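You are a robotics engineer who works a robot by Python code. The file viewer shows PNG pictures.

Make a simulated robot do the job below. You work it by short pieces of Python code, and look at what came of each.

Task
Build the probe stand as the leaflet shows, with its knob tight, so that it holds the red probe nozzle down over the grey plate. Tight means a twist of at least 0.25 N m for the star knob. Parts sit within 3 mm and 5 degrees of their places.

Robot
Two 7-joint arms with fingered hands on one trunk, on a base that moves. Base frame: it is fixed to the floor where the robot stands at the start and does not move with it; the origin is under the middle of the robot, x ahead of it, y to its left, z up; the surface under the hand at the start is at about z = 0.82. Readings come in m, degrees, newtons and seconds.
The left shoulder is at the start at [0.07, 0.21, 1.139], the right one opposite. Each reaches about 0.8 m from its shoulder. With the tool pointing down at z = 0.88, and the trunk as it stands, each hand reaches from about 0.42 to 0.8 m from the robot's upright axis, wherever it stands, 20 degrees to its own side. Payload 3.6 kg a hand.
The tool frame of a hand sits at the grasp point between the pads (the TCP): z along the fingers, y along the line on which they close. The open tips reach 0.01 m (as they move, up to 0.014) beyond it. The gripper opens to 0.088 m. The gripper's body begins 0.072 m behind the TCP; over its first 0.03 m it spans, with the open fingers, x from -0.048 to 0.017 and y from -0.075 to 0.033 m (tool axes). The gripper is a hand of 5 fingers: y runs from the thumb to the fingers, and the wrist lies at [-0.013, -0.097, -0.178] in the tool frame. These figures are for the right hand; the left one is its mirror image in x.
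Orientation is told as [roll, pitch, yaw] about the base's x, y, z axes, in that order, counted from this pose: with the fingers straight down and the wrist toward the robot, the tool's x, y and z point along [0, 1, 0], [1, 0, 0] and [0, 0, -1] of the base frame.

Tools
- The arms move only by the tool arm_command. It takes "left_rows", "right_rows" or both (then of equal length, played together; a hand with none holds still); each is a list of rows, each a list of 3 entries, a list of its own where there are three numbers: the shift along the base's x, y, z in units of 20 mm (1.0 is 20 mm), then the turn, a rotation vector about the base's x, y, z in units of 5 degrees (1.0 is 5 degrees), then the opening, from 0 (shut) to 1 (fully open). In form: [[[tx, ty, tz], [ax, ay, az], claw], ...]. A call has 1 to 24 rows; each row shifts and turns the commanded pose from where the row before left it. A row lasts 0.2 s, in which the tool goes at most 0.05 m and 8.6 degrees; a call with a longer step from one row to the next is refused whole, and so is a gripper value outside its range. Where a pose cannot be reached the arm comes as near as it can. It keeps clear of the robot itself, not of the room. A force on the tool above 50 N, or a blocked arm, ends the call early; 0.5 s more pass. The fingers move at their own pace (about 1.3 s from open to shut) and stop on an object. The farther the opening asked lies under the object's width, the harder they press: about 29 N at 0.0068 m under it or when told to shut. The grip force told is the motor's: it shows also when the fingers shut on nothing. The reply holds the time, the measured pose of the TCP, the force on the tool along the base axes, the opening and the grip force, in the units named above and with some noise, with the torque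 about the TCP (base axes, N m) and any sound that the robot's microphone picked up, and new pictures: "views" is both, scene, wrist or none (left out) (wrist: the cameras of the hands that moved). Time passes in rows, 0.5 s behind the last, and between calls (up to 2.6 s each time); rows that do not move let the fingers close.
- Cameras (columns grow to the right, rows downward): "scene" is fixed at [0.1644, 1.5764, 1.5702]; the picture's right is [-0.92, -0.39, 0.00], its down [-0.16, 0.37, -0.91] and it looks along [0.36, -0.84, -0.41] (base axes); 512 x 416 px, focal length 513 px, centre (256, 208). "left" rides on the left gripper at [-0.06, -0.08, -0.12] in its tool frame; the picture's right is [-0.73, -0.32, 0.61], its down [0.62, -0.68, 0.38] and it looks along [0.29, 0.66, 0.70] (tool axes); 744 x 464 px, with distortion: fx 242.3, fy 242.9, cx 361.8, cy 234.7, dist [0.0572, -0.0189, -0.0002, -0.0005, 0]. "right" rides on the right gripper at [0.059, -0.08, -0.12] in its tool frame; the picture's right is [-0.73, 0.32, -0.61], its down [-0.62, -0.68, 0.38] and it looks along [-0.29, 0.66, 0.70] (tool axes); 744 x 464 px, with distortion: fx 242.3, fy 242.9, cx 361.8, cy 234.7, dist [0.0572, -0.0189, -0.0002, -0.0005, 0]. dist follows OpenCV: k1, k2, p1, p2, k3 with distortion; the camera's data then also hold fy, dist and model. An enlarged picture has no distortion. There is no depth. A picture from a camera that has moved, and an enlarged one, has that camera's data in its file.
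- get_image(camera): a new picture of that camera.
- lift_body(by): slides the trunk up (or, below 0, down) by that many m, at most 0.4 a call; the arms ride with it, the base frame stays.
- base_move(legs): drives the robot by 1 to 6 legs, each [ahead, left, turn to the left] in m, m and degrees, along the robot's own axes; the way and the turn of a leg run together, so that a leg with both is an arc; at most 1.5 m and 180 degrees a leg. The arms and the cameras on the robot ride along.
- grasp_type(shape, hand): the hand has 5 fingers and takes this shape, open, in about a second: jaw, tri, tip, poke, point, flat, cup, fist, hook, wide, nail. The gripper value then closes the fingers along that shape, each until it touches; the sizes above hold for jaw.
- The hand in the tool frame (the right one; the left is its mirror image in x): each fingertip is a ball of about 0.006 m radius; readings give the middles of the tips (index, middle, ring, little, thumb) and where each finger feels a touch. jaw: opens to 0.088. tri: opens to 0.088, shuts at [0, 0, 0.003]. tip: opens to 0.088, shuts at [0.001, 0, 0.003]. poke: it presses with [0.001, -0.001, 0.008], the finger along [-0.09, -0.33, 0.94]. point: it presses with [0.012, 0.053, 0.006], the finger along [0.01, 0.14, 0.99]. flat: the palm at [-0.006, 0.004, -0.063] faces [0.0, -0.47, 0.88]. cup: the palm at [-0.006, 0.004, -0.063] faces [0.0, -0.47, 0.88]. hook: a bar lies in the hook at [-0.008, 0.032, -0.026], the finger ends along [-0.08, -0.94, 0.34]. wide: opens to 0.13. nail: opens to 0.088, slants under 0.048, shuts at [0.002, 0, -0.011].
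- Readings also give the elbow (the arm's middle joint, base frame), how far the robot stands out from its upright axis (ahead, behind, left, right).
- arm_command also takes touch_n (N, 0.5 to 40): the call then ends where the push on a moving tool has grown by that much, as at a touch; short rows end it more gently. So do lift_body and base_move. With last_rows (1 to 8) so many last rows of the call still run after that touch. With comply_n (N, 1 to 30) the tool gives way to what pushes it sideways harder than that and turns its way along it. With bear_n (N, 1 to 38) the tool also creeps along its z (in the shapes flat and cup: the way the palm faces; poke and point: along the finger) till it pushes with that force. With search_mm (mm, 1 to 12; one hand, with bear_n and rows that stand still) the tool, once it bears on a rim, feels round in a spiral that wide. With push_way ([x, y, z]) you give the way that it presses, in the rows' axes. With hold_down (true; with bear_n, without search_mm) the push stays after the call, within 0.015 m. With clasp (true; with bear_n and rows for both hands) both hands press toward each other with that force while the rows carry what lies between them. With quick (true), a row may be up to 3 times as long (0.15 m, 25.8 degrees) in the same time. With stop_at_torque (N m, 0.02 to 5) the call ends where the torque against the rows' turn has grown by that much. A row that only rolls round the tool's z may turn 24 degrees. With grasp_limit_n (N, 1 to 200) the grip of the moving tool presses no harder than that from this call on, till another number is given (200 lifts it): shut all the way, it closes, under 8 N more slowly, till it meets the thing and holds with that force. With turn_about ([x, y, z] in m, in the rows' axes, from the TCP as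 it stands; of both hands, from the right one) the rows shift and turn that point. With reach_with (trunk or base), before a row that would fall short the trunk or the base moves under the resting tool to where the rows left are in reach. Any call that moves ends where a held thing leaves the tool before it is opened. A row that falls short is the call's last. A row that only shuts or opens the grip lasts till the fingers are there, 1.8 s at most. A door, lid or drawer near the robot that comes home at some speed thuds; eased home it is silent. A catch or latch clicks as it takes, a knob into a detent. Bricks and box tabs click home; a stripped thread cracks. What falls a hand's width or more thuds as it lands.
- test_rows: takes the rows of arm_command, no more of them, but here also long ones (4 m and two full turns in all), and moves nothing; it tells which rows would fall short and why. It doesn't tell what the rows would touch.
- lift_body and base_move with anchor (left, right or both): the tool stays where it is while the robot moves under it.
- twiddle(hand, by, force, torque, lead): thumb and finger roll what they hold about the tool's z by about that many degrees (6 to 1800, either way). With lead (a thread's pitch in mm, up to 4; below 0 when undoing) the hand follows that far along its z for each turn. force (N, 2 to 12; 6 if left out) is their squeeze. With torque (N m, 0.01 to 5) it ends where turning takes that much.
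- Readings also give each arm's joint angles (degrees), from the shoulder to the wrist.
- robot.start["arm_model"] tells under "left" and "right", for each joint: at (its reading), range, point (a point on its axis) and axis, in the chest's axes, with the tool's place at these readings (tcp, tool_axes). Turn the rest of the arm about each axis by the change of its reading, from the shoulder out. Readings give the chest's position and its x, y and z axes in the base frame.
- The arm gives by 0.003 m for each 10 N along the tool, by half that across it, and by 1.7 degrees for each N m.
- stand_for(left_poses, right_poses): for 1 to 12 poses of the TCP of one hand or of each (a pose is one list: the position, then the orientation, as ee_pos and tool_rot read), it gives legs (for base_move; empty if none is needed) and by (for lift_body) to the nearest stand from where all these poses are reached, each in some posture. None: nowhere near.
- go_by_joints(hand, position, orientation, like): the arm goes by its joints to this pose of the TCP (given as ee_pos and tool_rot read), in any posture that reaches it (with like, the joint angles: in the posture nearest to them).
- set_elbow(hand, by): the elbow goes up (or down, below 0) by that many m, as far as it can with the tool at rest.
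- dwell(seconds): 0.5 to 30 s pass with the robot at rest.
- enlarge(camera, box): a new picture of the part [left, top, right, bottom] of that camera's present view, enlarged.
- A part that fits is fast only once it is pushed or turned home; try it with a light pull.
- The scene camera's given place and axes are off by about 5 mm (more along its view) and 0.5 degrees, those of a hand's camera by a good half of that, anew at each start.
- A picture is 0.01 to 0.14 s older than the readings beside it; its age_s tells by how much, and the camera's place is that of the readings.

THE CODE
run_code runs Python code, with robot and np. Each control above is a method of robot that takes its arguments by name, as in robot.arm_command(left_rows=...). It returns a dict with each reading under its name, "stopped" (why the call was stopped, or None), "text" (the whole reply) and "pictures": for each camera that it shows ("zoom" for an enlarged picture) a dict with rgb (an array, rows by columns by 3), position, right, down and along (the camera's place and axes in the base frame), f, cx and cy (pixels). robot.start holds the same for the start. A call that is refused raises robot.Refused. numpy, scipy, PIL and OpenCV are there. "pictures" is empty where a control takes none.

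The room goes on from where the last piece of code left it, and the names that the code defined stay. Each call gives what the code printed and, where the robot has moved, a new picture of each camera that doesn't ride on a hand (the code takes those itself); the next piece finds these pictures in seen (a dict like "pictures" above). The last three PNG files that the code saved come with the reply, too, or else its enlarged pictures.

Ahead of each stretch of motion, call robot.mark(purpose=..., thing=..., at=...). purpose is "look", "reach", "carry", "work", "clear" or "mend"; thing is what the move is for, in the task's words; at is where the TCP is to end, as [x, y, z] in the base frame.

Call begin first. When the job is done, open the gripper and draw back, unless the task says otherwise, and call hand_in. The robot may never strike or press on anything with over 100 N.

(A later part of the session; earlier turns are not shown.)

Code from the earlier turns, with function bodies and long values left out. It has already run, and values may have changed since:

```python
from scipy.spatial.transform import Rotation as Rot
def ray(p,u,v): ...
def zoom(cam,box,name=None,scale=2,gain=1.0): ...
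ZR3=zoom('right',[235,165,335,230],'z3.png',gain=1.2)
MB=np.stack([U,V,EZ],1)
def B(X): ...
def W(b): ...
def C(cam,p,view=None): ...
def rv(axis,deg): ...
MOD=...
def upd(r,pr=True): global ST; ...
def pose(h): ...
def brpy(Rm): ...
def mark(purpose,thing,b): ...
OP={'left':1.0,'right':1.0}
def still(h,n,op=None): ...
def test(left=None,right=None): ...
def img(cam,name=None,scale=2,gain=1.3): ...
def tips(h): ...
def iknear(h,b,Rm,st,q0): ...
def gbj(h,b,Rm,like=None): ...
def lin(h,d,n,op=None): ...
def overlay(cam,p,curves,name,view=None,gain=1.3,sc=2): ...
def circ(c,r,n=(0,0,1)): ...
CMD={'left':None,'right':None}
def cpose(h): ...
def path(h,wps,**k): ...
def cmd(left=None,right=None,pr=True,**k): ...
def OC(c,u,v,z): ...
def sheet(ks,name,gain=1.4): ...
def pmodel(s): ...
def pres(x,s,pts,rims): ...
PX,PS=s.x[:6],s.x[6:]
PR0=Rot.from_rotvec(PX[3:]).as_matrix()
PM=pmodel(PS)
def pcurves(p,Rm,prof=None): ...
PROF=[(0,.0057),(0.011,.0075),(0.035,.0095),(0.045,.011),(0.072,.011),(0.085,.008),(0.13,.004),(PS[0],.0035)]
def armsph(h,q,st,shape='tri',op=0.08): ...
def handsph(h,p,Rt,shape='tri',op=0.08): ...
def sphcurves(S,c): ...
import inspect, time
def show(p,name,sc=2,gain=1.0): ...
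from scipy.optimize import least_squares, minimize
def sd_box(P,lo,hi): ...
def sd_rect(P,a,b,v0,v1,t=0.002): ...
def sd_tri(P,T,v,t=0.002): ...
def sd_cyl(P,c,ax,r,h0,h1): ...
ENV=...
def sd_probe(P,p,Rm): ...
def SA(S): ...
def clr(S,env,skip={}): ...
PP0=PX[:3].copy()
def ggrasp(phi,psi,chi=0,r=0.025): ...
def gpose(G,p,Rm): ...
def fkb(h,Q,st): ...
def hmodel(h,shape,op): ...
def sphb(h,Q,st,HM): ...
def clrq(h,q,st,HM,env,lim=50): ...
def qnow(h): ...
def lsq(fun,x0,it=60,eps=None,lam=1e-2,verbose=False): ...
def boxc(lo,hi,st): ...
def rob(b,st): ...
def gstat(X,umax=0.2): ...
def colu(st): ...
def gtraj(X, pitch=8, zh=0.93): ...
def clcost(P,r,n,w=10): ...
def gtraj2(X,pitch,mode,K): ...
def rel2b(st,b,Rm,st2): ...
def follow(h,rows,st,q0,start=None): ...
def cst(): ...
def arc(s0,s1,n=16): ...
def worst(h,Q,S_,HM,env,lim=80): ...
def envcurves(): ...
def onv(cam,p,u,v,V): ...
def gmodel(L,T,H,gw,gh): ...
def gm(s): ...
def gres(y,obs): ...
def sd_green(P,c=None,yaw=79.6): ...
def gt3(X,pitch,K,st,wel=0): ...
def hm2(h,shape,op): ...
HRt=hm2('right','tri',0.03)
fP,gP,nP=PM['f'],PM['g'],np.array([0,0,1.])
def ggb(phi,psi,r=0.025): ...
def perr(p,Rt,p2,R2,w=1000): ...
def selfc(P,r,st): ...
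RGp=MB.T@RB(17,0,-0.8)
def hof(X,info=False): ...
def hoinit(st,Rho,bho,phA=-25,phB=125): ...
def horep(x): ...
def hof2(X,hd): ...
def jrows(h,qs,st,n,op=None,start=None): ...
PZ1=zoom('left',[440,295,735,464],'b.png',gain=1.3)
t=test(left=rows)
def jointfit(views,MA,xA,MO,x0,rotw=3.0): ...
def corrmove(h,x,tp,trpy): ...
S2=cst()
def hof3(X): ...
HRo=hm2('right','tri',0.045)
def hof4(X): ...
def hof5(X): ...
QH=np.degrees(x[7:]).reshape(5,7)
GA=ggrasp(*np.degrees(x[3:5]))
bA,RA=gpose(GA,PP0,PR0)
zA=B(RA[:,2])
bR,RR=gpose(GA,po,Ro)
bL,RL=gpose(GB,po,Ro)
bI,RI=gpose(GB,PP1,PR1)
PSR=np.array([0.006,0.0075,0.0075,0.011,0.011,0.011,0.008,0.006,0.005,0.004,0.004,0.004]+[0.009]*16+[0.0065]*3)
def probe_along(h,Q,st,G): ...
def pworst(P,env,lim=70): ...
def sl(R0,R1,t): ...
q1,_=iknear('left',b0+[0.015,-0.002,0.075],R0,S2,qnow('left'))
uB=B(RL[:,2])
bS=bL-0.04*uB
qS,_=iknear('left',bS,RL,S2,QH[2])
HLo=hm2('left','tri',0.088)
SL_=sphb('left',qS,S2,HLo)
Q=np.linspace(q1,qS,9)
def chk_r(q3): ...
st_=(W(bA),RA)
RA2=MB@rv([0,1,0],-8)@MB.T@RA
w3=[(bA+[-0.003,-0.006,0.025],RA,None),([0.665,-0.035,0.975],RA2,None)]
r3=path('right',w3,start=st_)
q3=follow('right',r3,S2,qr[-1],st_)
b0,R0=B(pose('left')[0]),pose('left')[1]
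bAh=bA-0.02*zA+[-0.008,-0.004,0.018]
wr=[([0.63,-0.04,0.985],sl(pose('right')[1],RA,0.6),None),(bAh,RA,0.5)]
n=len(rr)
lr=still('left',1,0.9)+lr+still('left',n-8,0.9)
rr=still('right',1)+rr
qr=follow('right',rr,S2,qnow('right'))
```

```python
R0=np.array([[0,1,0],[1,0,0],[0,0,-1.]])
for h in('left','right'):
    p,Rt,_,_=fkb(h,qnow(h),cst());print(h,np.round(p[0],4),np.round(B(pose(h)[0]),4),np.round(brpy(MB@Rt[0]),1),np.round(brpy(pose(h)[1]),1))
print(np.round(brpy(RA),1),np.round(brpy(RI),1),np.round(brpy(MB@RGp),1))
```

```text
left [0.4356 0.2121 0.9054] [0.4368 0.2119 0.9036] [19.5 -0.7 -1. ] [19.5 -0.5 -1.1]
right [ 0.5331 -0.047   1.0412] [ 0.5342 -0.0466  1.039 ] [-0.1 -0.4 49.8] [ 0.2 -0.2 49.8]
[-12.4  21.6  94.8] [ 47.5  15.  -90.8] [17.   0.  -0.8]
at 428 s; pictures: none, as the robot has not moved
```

```python
bl0,Rl0=B(pose('left')[0]),pose('left')[1];S2=cst()
bAh=bA-0.02*zA+[-0.008,-0.004,0.018]
wr=[([0.63,-0.04,0.985],sl(pose('right')[1],RA,0.6),None),(bAh,RA,0.5)]
rr=path('right',wr,v=0.035,w=6);n=len(rr)
lr=path('left',[(bl0+[0,-0.002,0.03],None,0.9),([0.452,0.21,0.979],None,0.9)],n=7,op0=0.9)+still('left',n-7,0.9)
qr=follow('right',rr,S2,qnow('right'));w_=worst('right',qr,S2,HRo,dict(ENV,probe=lambda P:sd_probe(P,PP0,PR0)));print(n,np.round(qr[-1]),w_)
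ql=follow('left',lr,S2,qnow('left'));print(np.round(ql[-1]),worst('left',ql,S2,hm2('left','tip',0.079),ENV,40))
t=test(left=lr,right=rr)
if 'every row' in t['text'] and n<=16 and min(v[0] for v in w_.values())>=18:
    mark('clear','green rest',[0.452,0.21,0.979]);cmd(left=still('left',1,0.9));mark('reach','red probe',bAh);cmd(left=lr,right=rr)
    GZ9=zoom('left',[330,170,570,400],'b.png',gain=1.2);PR_1=img('right','r.png',2,1.3)
```

```text
12 [ 90.  50. -94.  80.  91. -67. -40.] {'probe': (20, 'tip', 11), 'laserleaf': (29, 'knuck', 11), 'probeleaf': (62, 'fore', 11), 'table': (77, 'tip', 11)}
[ 110.   24. -110.  118.   58.  -71.   65.] {'rest': (6, 'tip', 0), 'arm': (24, 'tip', 0), 'plate': (32, 'tip', 0)}
test: every row is in reach
left fingertips at the last pose, as now bent (base frame): [[0.53, -0.006, 0.976], [0.492, -0.001, 1.028], [0.495, 0.01, 1.039], [0.499, 0.017, 1.046], [0.467, 0.023, 0.976]]
right fingertips at the last pose, as now bent (base frame): [[0.638, -0.267, 0.908], [0.652, -0.269, 0.91], [0.65, -0.283, 0.971], [0.658, -0.284, 0.978], [0.627, -0.319, 0.931]]
t 429.5 stopped: None
  left [0.4363 0.2127 0.903 ] [19.5 -0.5 -1.1] F [-0.  -0.4  0.8] T [-0.03 -0.01  0.02] op 0.08 gf 0.2 q [ 102.   24. -116.  120.   44.  -70.   73.]
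   left_mean force [-0.2, 0.06, 0.11]
   right_mean force [0.15, -0.12, -0.06]
   left joints allow a turn about the tool's z of [140.0, -80.0]
   lag mm left [-0.5  0.8 -0.6]
t 433.3 stopped: None
  left [0.4506 0.2105 0.9806] [19.5 -0.4 -1.1] F [ 0.   0.  -0.2] T [-0.03 -0.03 -0.02] op 0.0799 gf 0.0 q [ 114.   23. -113.  119.   59.  -68.   68.]
  right [ 0.7003 -0.0039  0.9228] [-12.2  21.6  94.8] F [ 0.1  0.2 -0.4] T [0.01 0.02 0.01] op 0.0444 gf 0.1 q [ 90.  50. -93.  81.  91. -68. -39.]
   left joints allow a turn about the tool's z of [120.0, -70.0]
   right joints allow a turn about the tool's z of [110.0, -40.0]
   lag mm left [-1.4  0.5  1.6]
   lag mm right [0.6 2.  1.4]
at 433 s; pictures: scene, b.png, r.png
```

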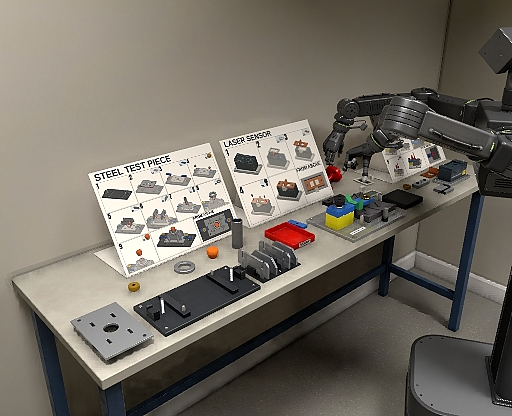

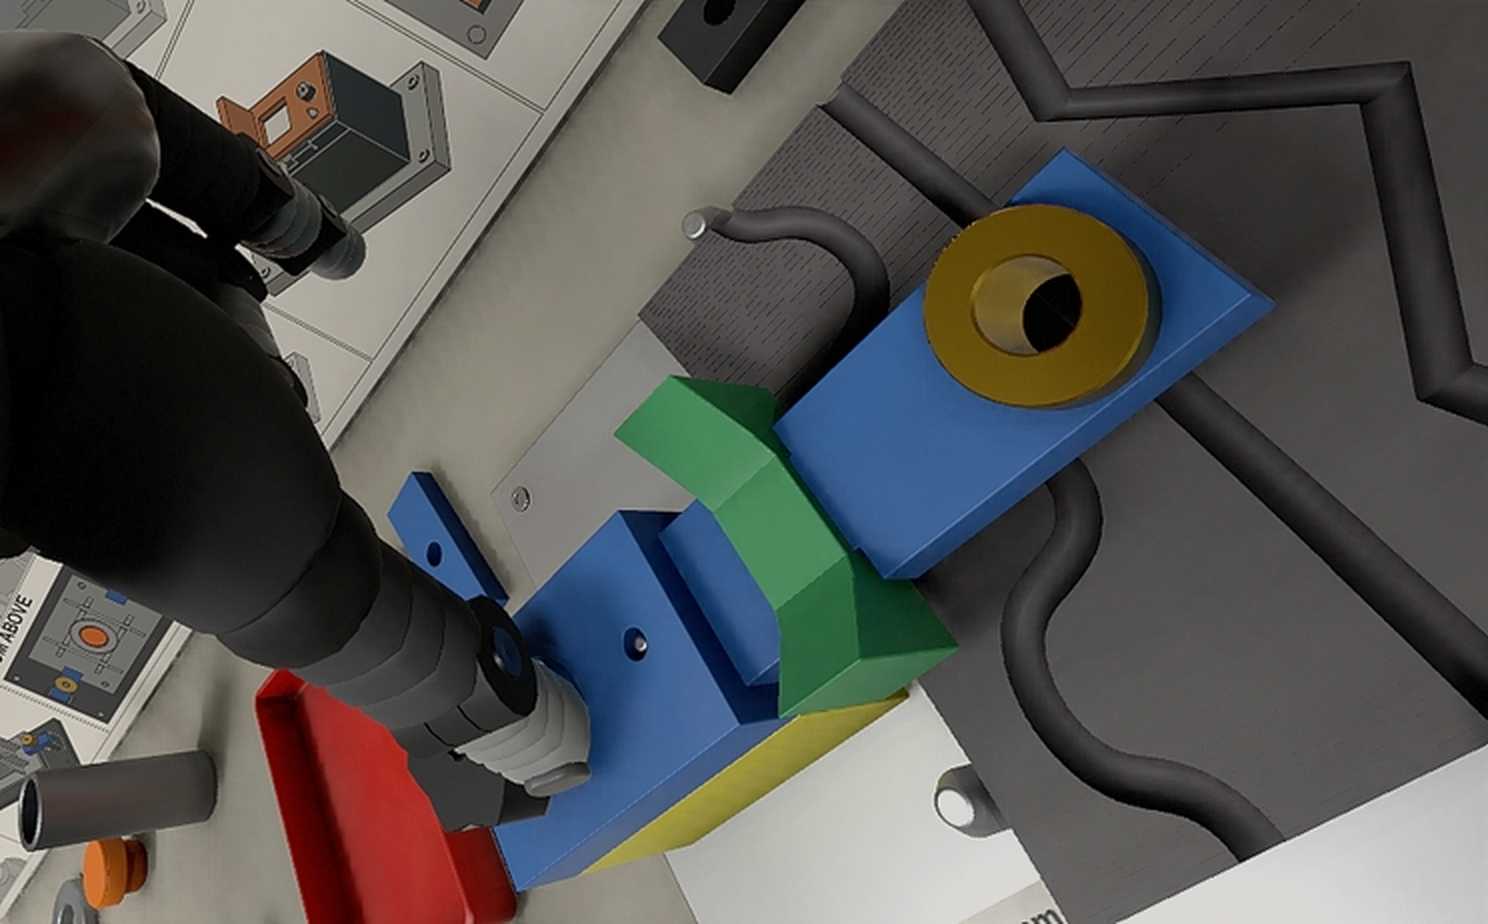

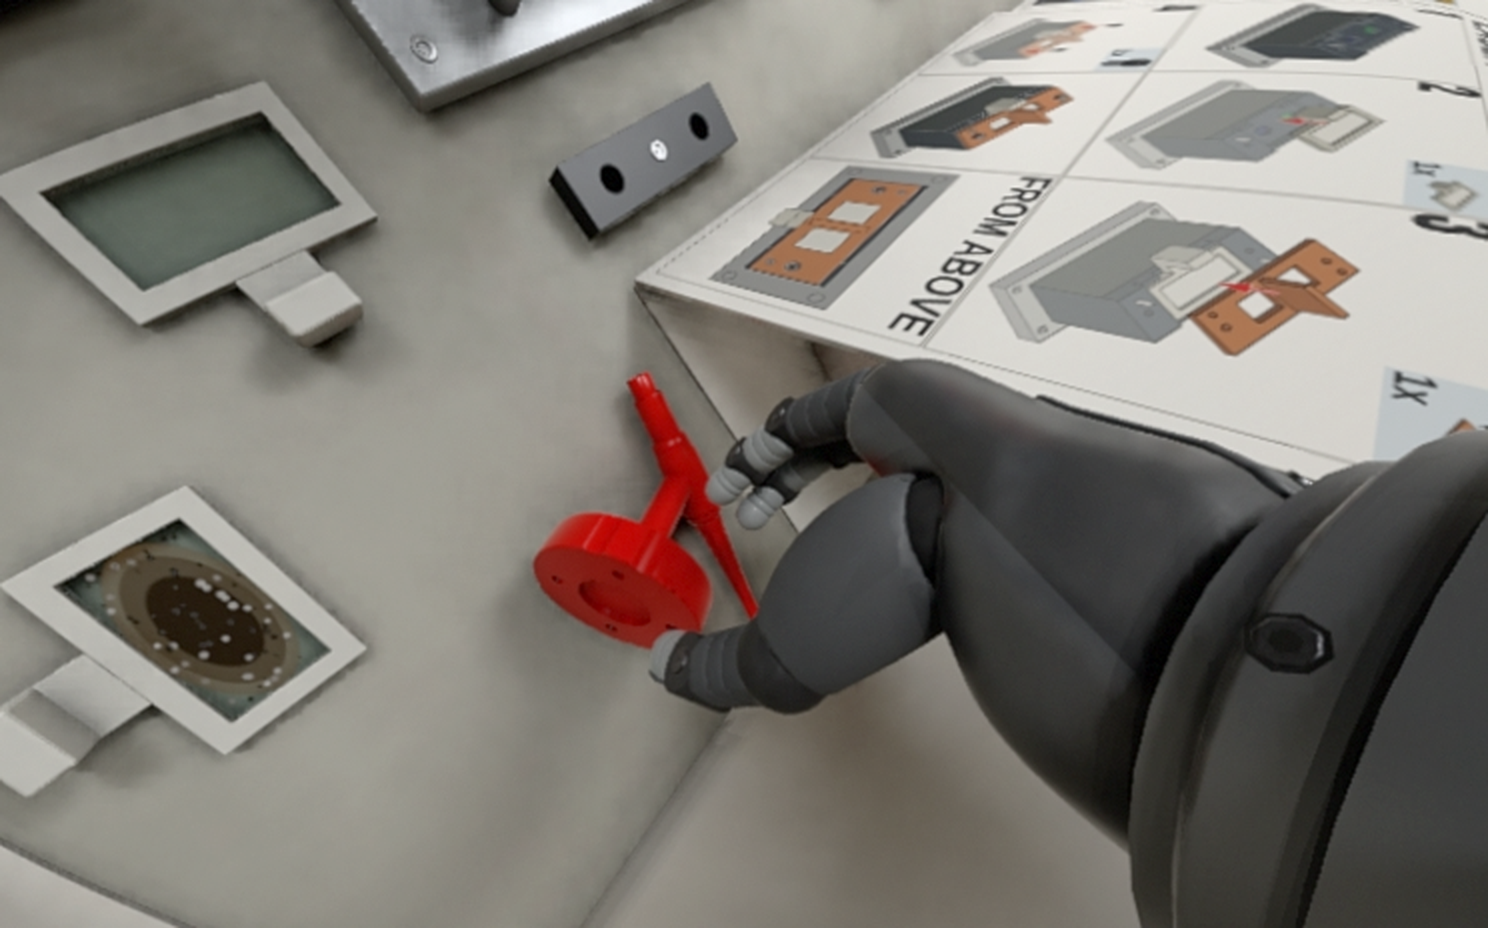

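```python
import cv2
PZ2=zoom('right',[245,170,405,345],'b.png',gain=1.2)
def redpts(p,n=350,roi=None):
    im=p['rgb'].astype(float);sc_=(im[...,0]-np.maximum(im[...,1],im[...,2]))/(im[...,0]+12)
    m=(cv2.GaussianBlur(sc_,(0,0),0.8)>0.45).astype(np.uint8)
    if roi is not None: m*=roi
    m=cv2.morphologyEx(m,cv2.MORPH_OPEN,np.ones((3,3),np.uint8))
    cs_,_=cv2.findContours(m,cv2.RETR_EXTERNAL,cv2.CHAIN_APPROX_NONE);pts_=[]
    g=cv2.GaussianBlur(m.astype(float),(0,0),2);gy,gx=np.gradient(g)
    for c_ in cs_:
        if len(c_)>40: pts_.append(c_[:,0])
    pts_=np.concatenate(pts_);H_,W_=m.shape;pts_=pts_[(pts_[:,0]>2)&(pts_[:,1]>2)&(pts_[:,0]<W_-3)&(pts_[:,1]<H_-3)]
    pts_=pts_[np.linspace(0,len(pts_)-1,min(n,len(pts_))).astype(int)];nr=-np.c_[gx[pts_[:,1],pts_[:,0]],gy[pts_[:,1],pts_[:,0]]];nr/=np.linalg.norm(nr,axis=1,keepdims=True)+1e-9
    return pts_+0.5+0.5*nr
def prays(cam,p,n=350,roi=None):
    c=C(cam,p);uv=redpts(p,n,roi);D=np.array([B(ray(c,u,v)[1]) for u,v in uv]);return B(np.array(c['position'])),D/np.linalg.norm(D,axis=1,keepdims=True),uv
SH0=np.array([0.1649,0.0693,0.057,0.0164,0.0363,0.2617,0.006,0.0057,0.011,0.0075,0.035,0.0095,0.044,0.0108,0.075,0.0078,0.083,0.004,0.128,0.0035])
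def psdf(Q,s):
    L,Af,D1,T,Rf,ph,rn,r0,a1,r1,a2,r2,a3,r3,a4,r4,a5,r5,a6,r6=s;f=np.array([np.sin(ph),np.cos(ph),0]);a=Q[:,0];r=np.hypot(Q[:,1],Q[:,2])
    def cy(a,r,lo,hi,R_,b=0.0005):
        q1=r-R_+b;q2=np.abs(a-(lo+hi)/2)-(hi-lo)/2+b;return np.hypot(np.maximum(q1,0),np.maximum(q2,0))+np.minimum(np.maximum(q1,q2),0)-b
    D=Q-[Af,D1,0];h=D@f;rr=np.sqrt(np.maximum((D*D).sum(1)-h*h,0))
    return np.min([cy(a,r,0,0.06,r0),cy(a,r,a1,0.06,r1),cy(a,r,a2,0.07,r2),cy(a,r,a3,a4,r3,0.001),cy(a,r,0.06,L,np.interp(a,[a5,a6,L],[r4,r5,r6])),cy(h,rr,0,T,Rf),cy(h,rr,-0.058,0.005,rn)],0)
def silres(o,D,p,Rm,s):
    o2=(o-p)@Rm;D2=D@Rm;tc=(np.array([0.08,0.03,0])-o2)@D2.T
    T_=tc[:,None]+np.linspace(-0.1,0.1,67);d=psdf((o2+T_[...,None]*D2[:,None]).reshape(-1,3),s).reshape(T_.shape);t0=T_[np.arange(len(D)),d.argmin(1)]
    for w_ in(0.003,0.0005):
        T_=t0[:,None]+np.linspace(-w_,w_,13);d=psdf((o2+T_[...,None]*D2[:,None]).reshape(-1,3),s).reshape(T_.shape);t0=T_[np.arange(len(D)),d.argmin(1)]
    return d.min(1)*1000
def dpose(p,Rm,y):
    Dm=Rot.from_rotvec(y[3:]/70).as_matrix();c=p+Rm@[0.07,0.04,0];return c+y[:3]/1000+Dm@(p-c),Dm@Rm
def silfit(views,p,Rm,s,scales=(2,0.7,0.25),pw=0.02):
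    y=np.zeros(6)
    for fs in scales:
        r_=least_squares(lambda y:np.concatenate([silres(o,D,*dpose(p,Rm,y),s) for o,D,_ in views]+[y*pw]),y,loss='cauchy',f_scale=fs,diff_step=None,x_scale=1.0,max_nfev=25,jac=lambda y:(lambda F,f0:np.array([(F(y+0.05*e)-f0)/0.05 for e in np.eye(6)]).T)(*(lambda F:(F,F(y)))(lambda y:np.concatenate([silres(o,D,*dpose(p,Rm,y),s) for o,D,_ in views]+[y*pw]))));y=r_.x
    return (*dpose(p,Rm,y),np.round(np.percentile(np.abs(r_.fun[:-6]),[50,75,90]),2))
VV=[prays('right',ZR3,300),prays('left',PZ1,300),prays('right',PZ2,300)];t0=time.time();pf=[]
for v_ in VV:
    p_,R_,e=silfit([v_],PP0,PR0,SH0);pf.append((p_,R_));print(np.round((p_+R_@PM['ci']-PP0-PR0@PM['ci'])*1000,1),np.round(np.degrees(Rot.from_matrix(R_@PR0.T).as_rotvec()),1),e,round(time.time()-t0,1))
```

```text
[-3.7 -1.4  3.9] [-0.5 -0.2  0.1] [0.23 0.49 0.79] 2.1
[-3.9  2.1  3.9] [-1.3  0.7  0.4] [0.22 1.35 3.01] 5.7
[-2.6 -1.5  2.1] [-0.5 -0.1 -0. ] [0.32 0.76 4.11] 7.8
at 433 s; pictures: b.png
```

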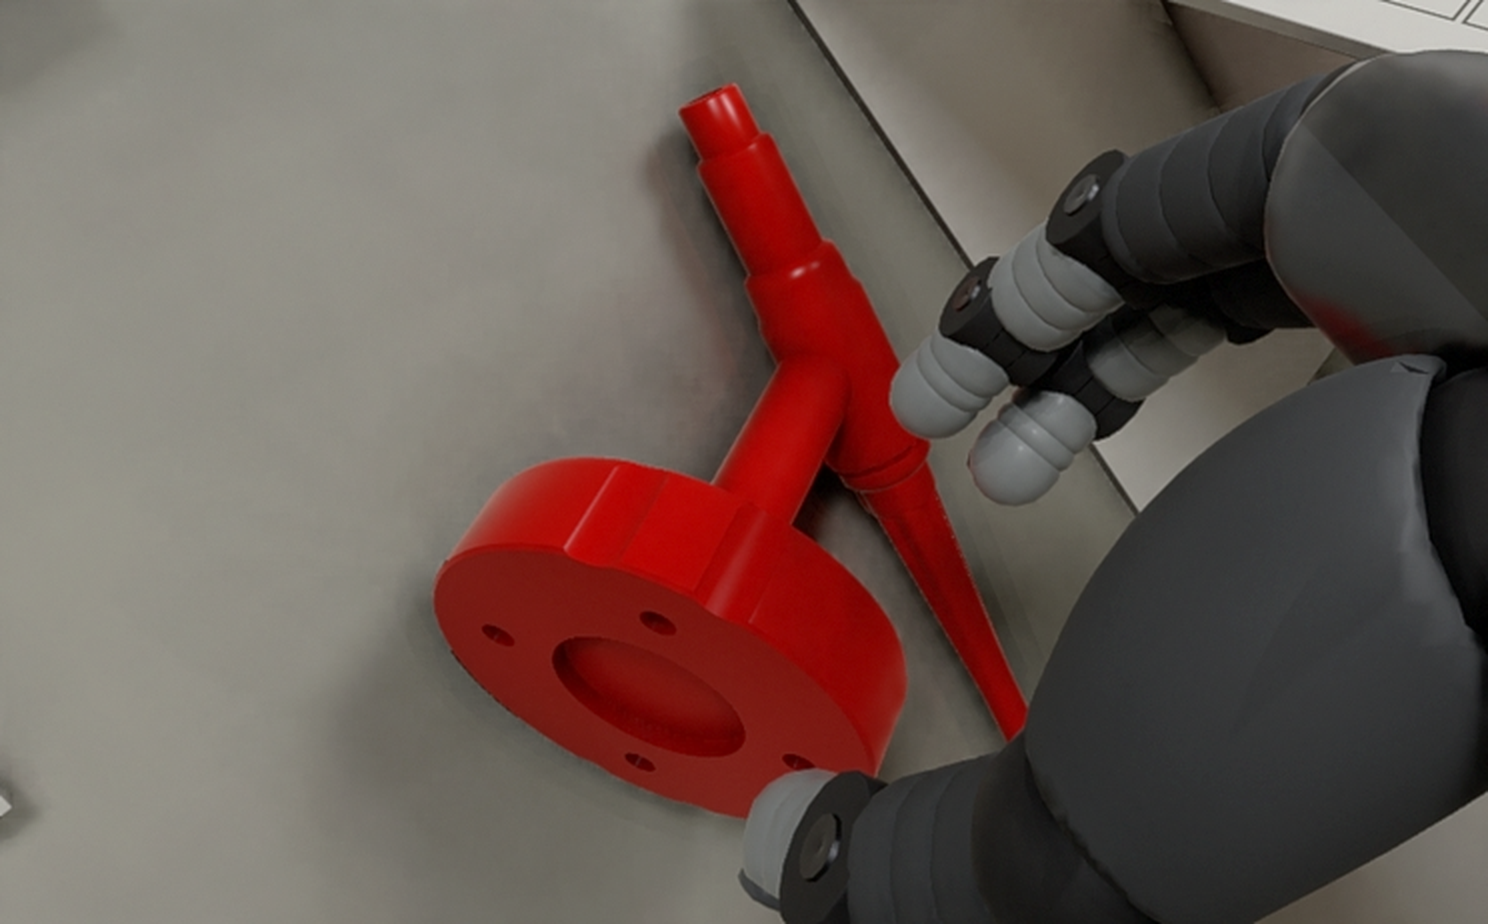

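```python
def numjac(F,h): return lambda y:(lambda f0:np.array([(F(y+h*e)-f0)/h for e in np.eye(len(y))]).T)(F(y))
SSC=np.array([1e-3]*5+[0.01]+[1e-3]*14)
def Fsh(y):
    s=SH0+y[:20]*SSC;o=[silres(v_[0],v_[1],*dpose(*pf[i],y[20+6*i:26+6*i]),s) for i,v_ in enumerate(VV)]
    return np.concatenate(o+[y[:20]*0.05,y[20:]*0.03])
def Fsh2(y):
    f=Fsh(y);s=SH0+y[:20]*SSC;zz=[]
    for i in range(3):
        p_,R_=dpose(*pf[i],y[20+6*i:26+6*i]);zz.append(((p_+R_@[0.06,0,0])[2]-s[13]-0.8235)*1000*0.15)
    return np.r_[f,zz]
t0=time.time();r_=least_squares(Fsh2,np.zeros(38),jac=numjac(Fsh2,0.05),loss='cauchy',f_scale=0.3,max_nfev=14);SH=SH0+r_.x[:20]*SSC
print(np.round(SH*1000,2),np.round(np.percentile(np.abs(r_.fun[:900]),[50,75,90]),2),round(time.time()-t0))
pf2=[dpose(*pf[i],r_.x[20+6*i:26+6*i]) for i in range(3)]
def setshape(s):
    global PM,PS,PROF,fP,gP
    PS=np.array([s[0],s[1],s[2],s[3],s[4],0.025,s[5]]);PM=pmodel(PS);fP,gP=PM['f'],PM['g'];PROF=[(0,s[7]),(s[8],s[9]),(s[10],s[11]),(s[12],s[13]),(s[14],s[13]),(s[18],s[17]),(s[0],s[19])]
old=PP0+PR0@PM['ci'];setshape(SH)
for p_,R_ in pf2: print(np.round(p_,4),np.round((p_+R_@PM['ci']-old)*1000,1),np.round(np.degrees(Rot.from_matrix(R_@PR0.T).as_rotvec()),1))
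overlay('right',PZ2,pcurves(*pf2[2],PROF)+[(circ(pf2[2][0]+pf2[2][1]@PM[k],0.0025,pf2[2][1]@fP),(255,255,255)) for k in('btop','btail','bnoz','bfar')],'a.png',gain=1.2)
overlay('left',PZ1,pcurves(*pf2[1],PROF),'b.png',gain=1.2)
```

```text
[162.6   68.57  57.32  17.07  35.76 269.36   7.75   5.88  10.39   7.52  33.89   9.62  42.43  10.68  74.88   7.4   81.16   4.06 128.24   3.17] [0.14 0.32 1.19] 10
[0.6578 0.0537 0.8362] [-3.3 -1.   3.4] [-1.  -0.7 -0.3]
[0.6569 0.0562 0.8344] [-3.8  2.1  1.9] [-1.2 -0.9  0.1]
[0.658  0.0533 0.8351] [-2.6 -1.1  1.8] [-1.  -0.2 -0.1]
at 433 s; pictures: a.png, b.png
```

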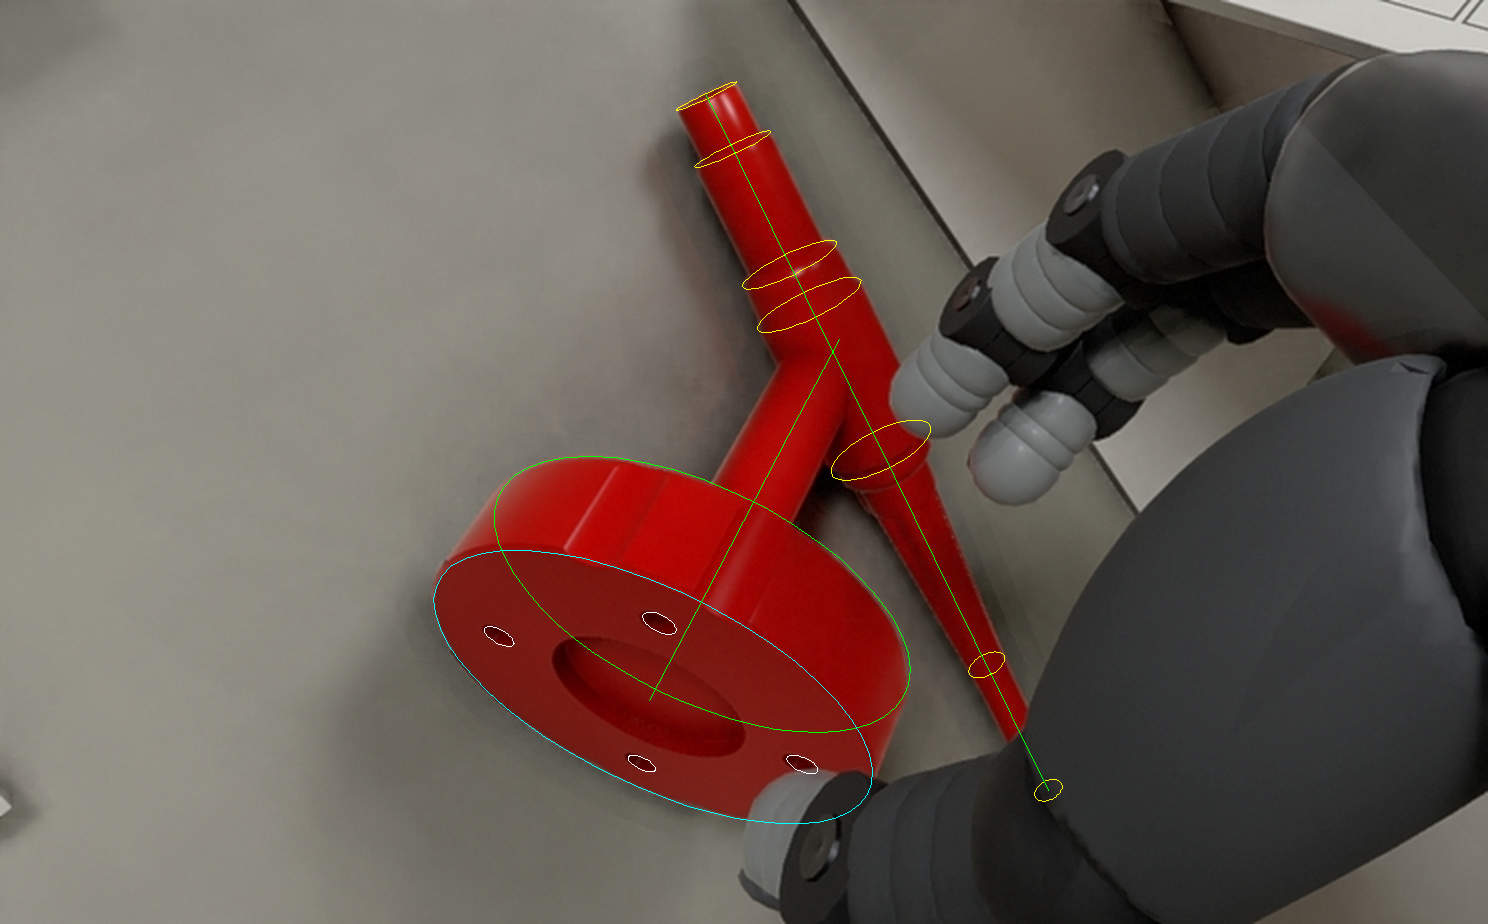

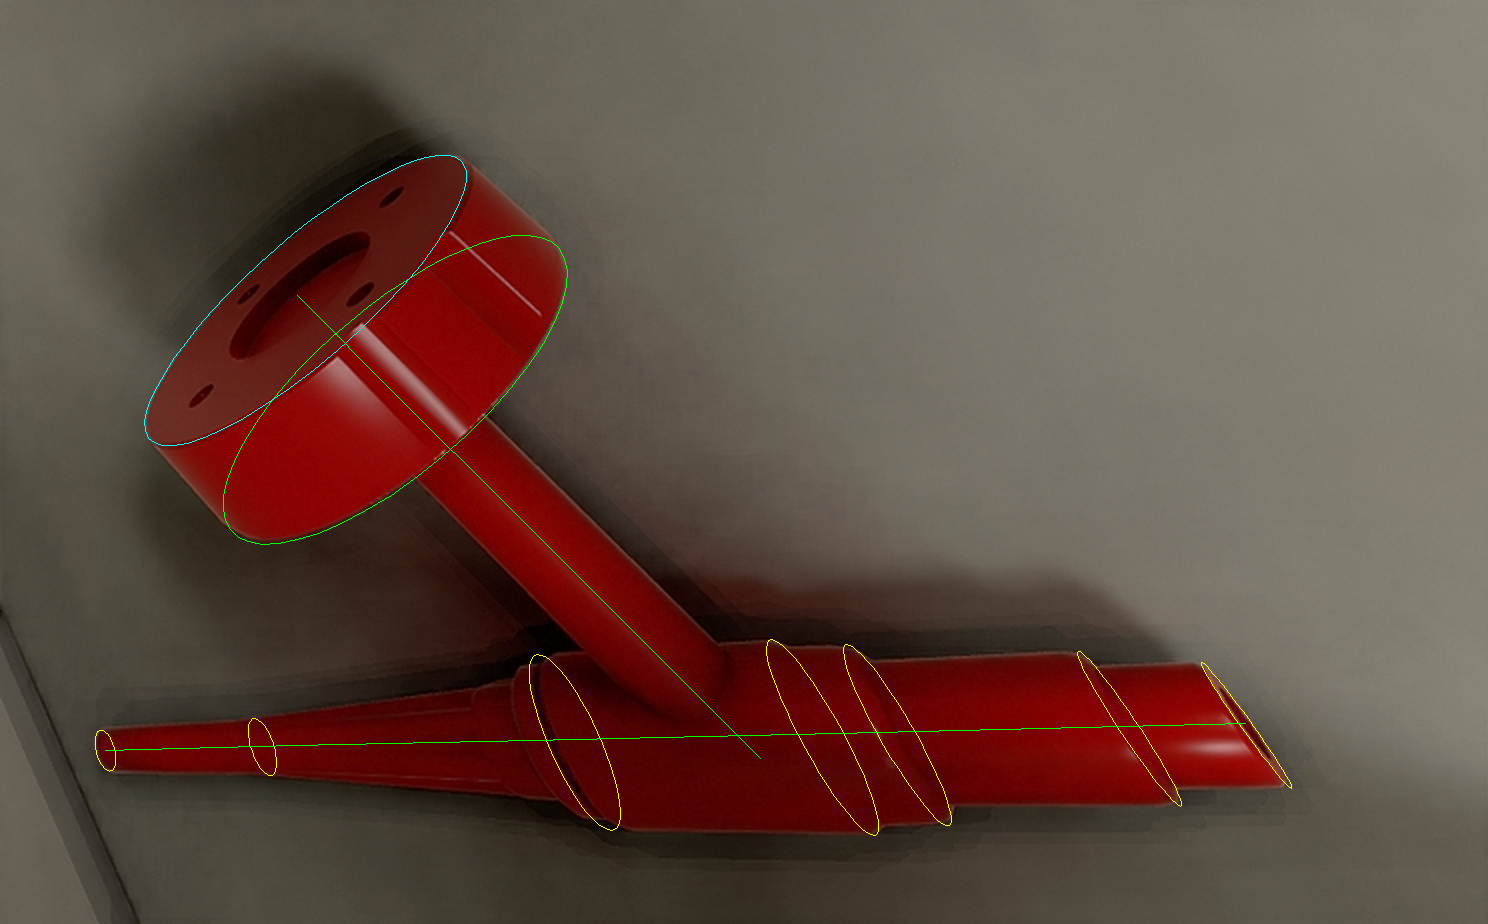

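```python
PP0,PR0=pf2[2]
def ggrasp(phi,psi,chi=0,r=0.0245):
    f=PM['f'];g=PM['g'];n=np.array([0,0,1.]);ph=np.radians(phi);ps_=np.radians(psi)
    y=-f;z=np.cos(ph)*n-np.sin(ph)*g;Rg=np.c_[np.cross(y,z),y,z]@rv([1,0,0],chi)
    return PM['ci']+SH[3]/2*f+r*(-np.cos(ps_)*n+np.sin(ps_)*g)-0.003*Rg[:,2],Rg
def sd_probe(P,p,Rm): return psdf((P-p)@Rm,SH)
GA=ggrasp(-19,-15);GB=ggrasp(138,135);bA,RA=gpose(GA,PP0,PR0);zA=B(RA[:,2]);print(np.round(bA,4),np.round(brpy(RA),1))
S2=cst();bS=bS+[0,0,0.006];qS,_=iknear('left',bS,RL,S2,qS)
Q=np.linspace(qnow('left'),qS,11);w_=worst('left',Q,S2,HLo,ENV);print(np.round(fkb('left',Q,S2)[0],3).tolist(),w_)
if min(v[0] for v in w_.values())>=30:
    mark('reach','red probe',bS)
    upd(robot.grasp_type(shape='tri',hand='left'),False);OP['left']=1.0
    gbj('left',bS,RL,qS);CMD['left']=None
    rr=path('right',[(bA-0.012*zA,RA,0.5),(bA,RA,0.45)],v=0.008);qr=follow('right',rr,S2,qnow('right'));print(len(rr),worst('right',qr,S2,HRo,dict(ENV,probe=lambda P:sd_probe(P,PP0,PR0))))
    mark('reach','red probe',bA);cmd(right=rr,touch_n=3)
    PZ3=zoom('right',[255,150,435,355],'b.png',gain=1.2);img('left','l.png',2,1.3)
```

```text
[ 0.71   -0.0097  0.8866] [-12.8  22.5  95.2]
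[[0.449, 0.212, 0.981], [0.464, 0.225, 0.983], [0.478, 0.238, 0.986], [0.493, 0.251, 0.992], [0.507, 0.262, 1.0], [0.519, 0.269, 1.008], [0.527, 0.273, 1.017], [0.532, 0.273, 1.025], [0.531, 0.27, 1.03], [0.526, 0.264, 1.031], [0.516, 0.256, 1.026]] {'knob': (38, 'knuck', 10), 'rest': (60, 'tip', 0), 'arm': (66, 'knuck', 10)}
t 437.4 stopped: None
  left [0.5173 0.2578 1.0256] [-126.4   64.4   27. ] F [0.  0.4 0.1] T [-0.01 -0.01  0.02] op 0.087 gf 0.1 q [  98.   46. -115.  115.   -0.  -20. -108.]
  right [ 0.7003 -0.0041  0.9243] [-12.2  21.6  94.8] F [ 0.2  0.1 -0.5] T [0.02 0.01 0.  ] op 0.0444 gf 0.0 q [ 90.  50. -93.  81.  90. -68. -39.]
7 {'probe': (10, 'tip', 6), 'laserleaf': (28, 'knuck', 1), 'table': (41, 'tip', 6), 'probeleaf': (49, 'fore', 6)}
t 439.5 stopped: None
  right [ 0.7102 -0.0068  0.8872] [-12.9  22.4  95.1] F [-0.2  0.1 -0.1] T [-0.01  0.01  0.04] op 0.0397 gf 0.1 q [ 86.  49. -94.  77.  89. -64. -42.]
   right joints allow a turn about the tool's z of [120.0, -40.0]
   lag mm right [0.1 2.9 0.6]
at 440 s; pictures: scene, b.png, l.png
```

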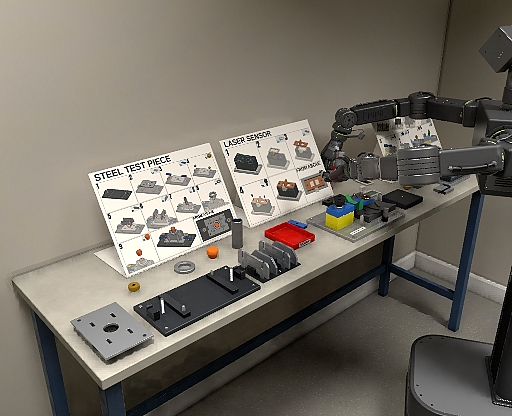

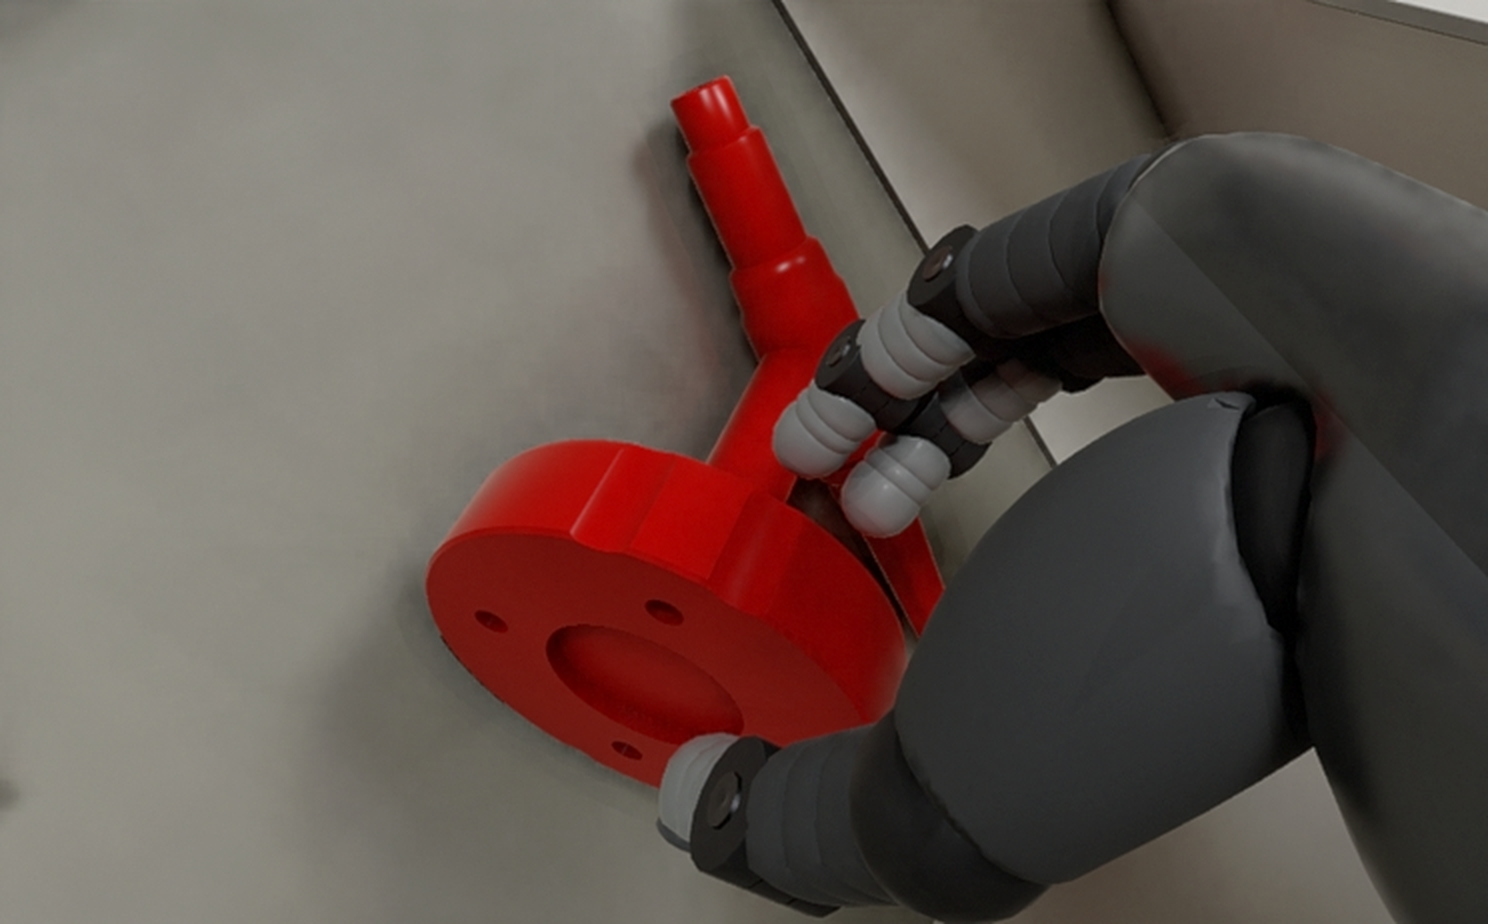

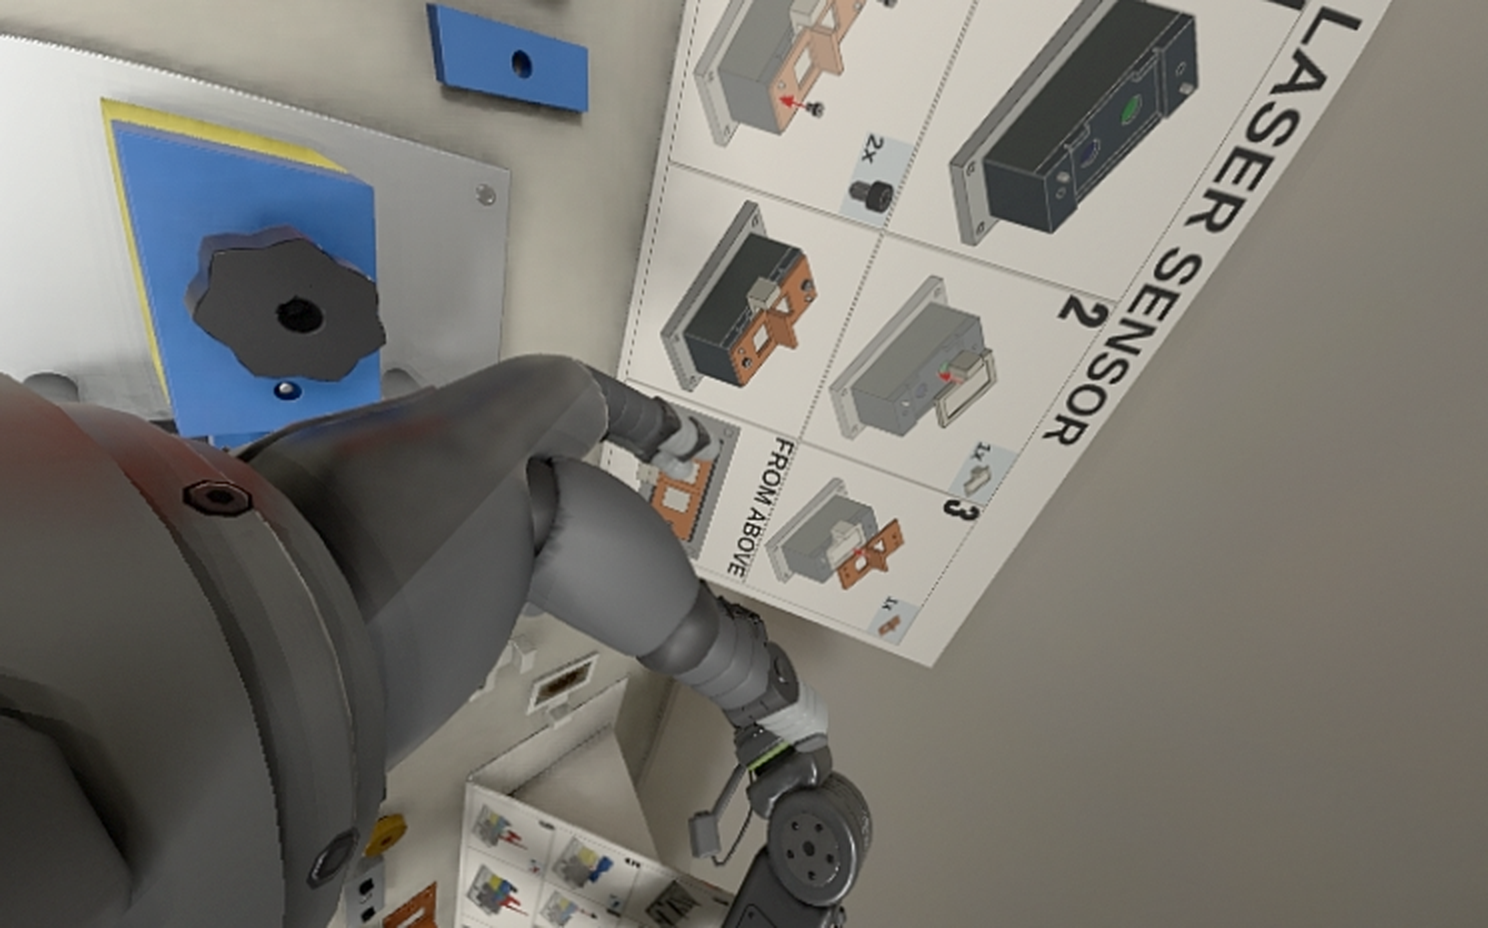

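```python
p_,R_,e=silfit([prays('right',PZ3,300)],PP0,PR0,SH);print(np.round((p_+R_@PM['ci']-PP0-PR0@PM['ci'])*1000,1),np.round(np.degrees(Rot.from_matrix(R_@PR0.T).as_rotvec()),1),e)
def tipson(h,p_,R_):
    Q=(tips(h)[[0,1,4]]-p_)@R_-PM['ci']-SH[3]/2*fP
    return np.round(np.c_[Q@fP*1000,np.hypot(Q@gP,Q[:,2])*1000,np.degrees(np.arctan2(Q@gP,-Q[:,2]))],1)
tp=tipson('right',p_,R_);print('f, r, psi of index, middle, thumb\n',tp)
if tp[:,1].max()<31 and abs(tp[:2,0].mean()+tp[2,0])/2<4.5:
    mark('reach','red probe',bA)
    cmd(right=still('right',3,0.05),grasp_limit_n=25)
    PZ4=zoom('right',[255,150,435,355],'b.png',gain=1.2)
    p_,R_,e=silfit([prays('right',PZ4,300)],p_,R_,SH);print(np.round((p_+R_@PM['ci']-PP0-PR0@PM['ci'])*1000,1),np.round(np.degrees(Rot.from_matrix(R_@PR0.T).as_rotvec()),1),e);print(tipson('right',p_,R_))
```

```text
[-0.3  0.2 -0.9] [ 0.2  0.2 -0.1] [0.27 3.59 7.83]
f, r, psi of index, middle, thumb
 [[-28.   27.  -27.1]
 [-28.7  27.4   0.4]
 [ 24.9  26.4 -11.6]]
t 441.4 stopped: None
  right [ 0.7102 -0.0069  0.8872] [-12.9  22.4  95.1] F [-0.5  0.3 -0.2] T [ 0.03 -0.03  0.  ] op 0.0087 gf 20.9 q [ 86.  49. -94.  77.  89. -64. -42.]
   left_mean force [0.15, 0.03, 0.25]
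   right_mean force [-0.08, 0.06, -0.01]
   right_touch [[0.0066, 0.006, 0.0033], [-0.0043, 0.0088, 0.0029], None, None, [-0.0008, -0.0117, 0.0024]]
   right joints allow a turn about the tool's z of [120.0, -40.0]
   lag mm right [0.2 2.8 0.6]
[-0.3 -2.6 -0.4] [-0.3  0.3  1.5] [0.2  1.71 7.33]
[[-14.8  26.8 -25.4]
 [-15.2  28.2  -2.7]
 [  9.4  28.5 -13.1]]
at 441 s; pictures: scene, b.png
```

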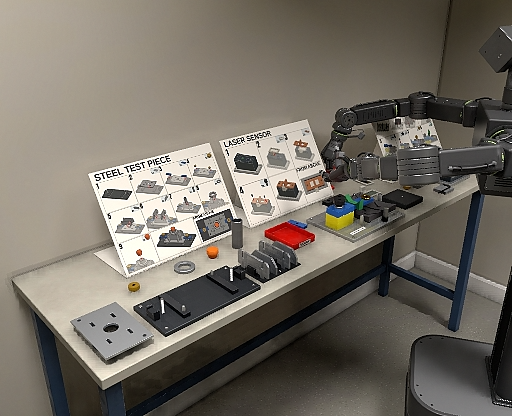

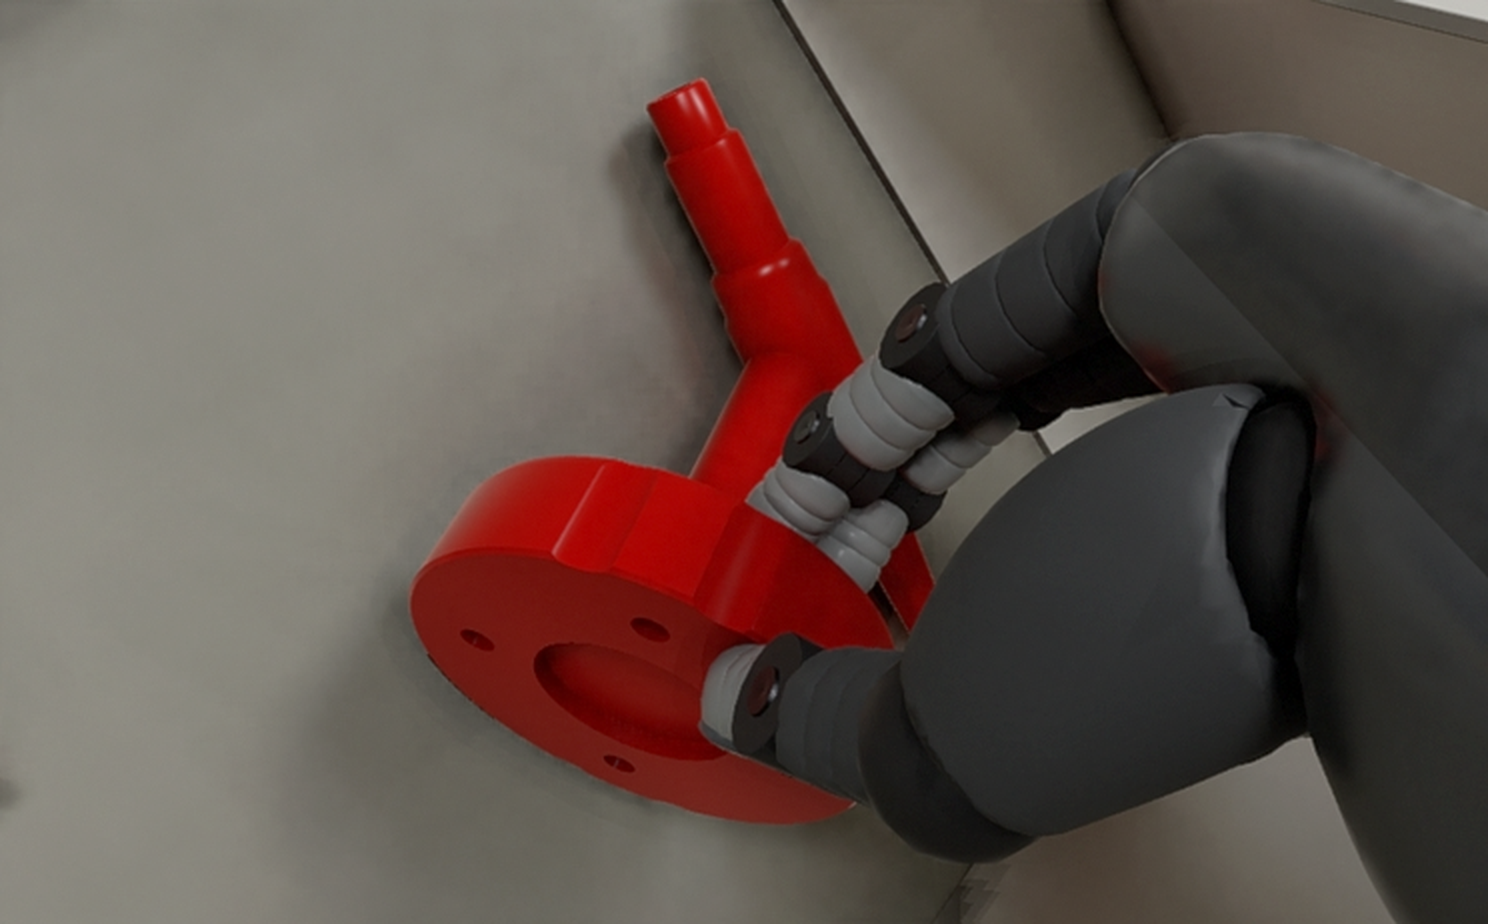

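```python
def G_of(h,p_,R_):
    p,Rt=pose(h);return R_.T@(B(p)-p_),R_.T@MB.T@Rt
def P_of(h,G):
    p,Rt=pose(h);R_=MB.T@Rt@G[1].T;return B(p)-R_@G[0],R_
def gdiff(G1,G0): return np.round((G1[0]-G0[0])*1000,1),np.round(np.degrees(Rot.from_matrix(G1[1]@G0[1].T).as_rotvec()),1)
GA0=G_of('right',p_,R_)
mark('carry','red probe',B(pose('right')[0])+[-0.003,-0.005,0.02])
cmd(right=lin('right',[0,-0.001,0.003],1,0.03)+lin('right',[-0.003,-0.004,0.017],3,0.03)+still('right',2,0.03))
PZ5=zoom('right',[255,150,435,355],'b.png',gain=1.2)
p_,R_,e=silfit([prays('right',PZ5,300)],*P_of('right',GA0),SH);GA1=G_of('right',p_,R_);print(gdiff(GA1,GA0),e,np.round(p_,4));print(tipson('right',p_,R_))
```

```text
t 443.2 stopped: None
  right [ 0.7084 -0.0127  0.908 ] [-12.9  22.4  95.1] F [-0.6 -0.3 -1.3] T [-0.01  0.04  0.01] op 0.0082 gf 23.7 q [ 87.  50. -93.  80.  89. -66. -41.]
   left_mean force [0.17, 0.23, 0.04]
   right_mean force [-0.45, -0.02, -0.82]
   right_touch [[0.0073, 0.0082, 0.0034], [-0.0035, 0.0081, 0.0029], None, None, [0.0018, -0.0099, 0.0022]]
   right joints allow a turn about the tool's z of [110.0, -40.0]
   lag mm right [1.4 2.1 1.4]
(array([ 2.8,  1.6, -0.5]), array([3.1, 0.6, 1.2])) [0.17 0.68 7.28] [0.6491 0.0415 0.8532]
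[[-13.1  26.3 -18.9]
 [-11.5  29.2   1.5]
 [ 11.4  27.9 -13.6]]
at 443 s; pictures: scene, b.png
```

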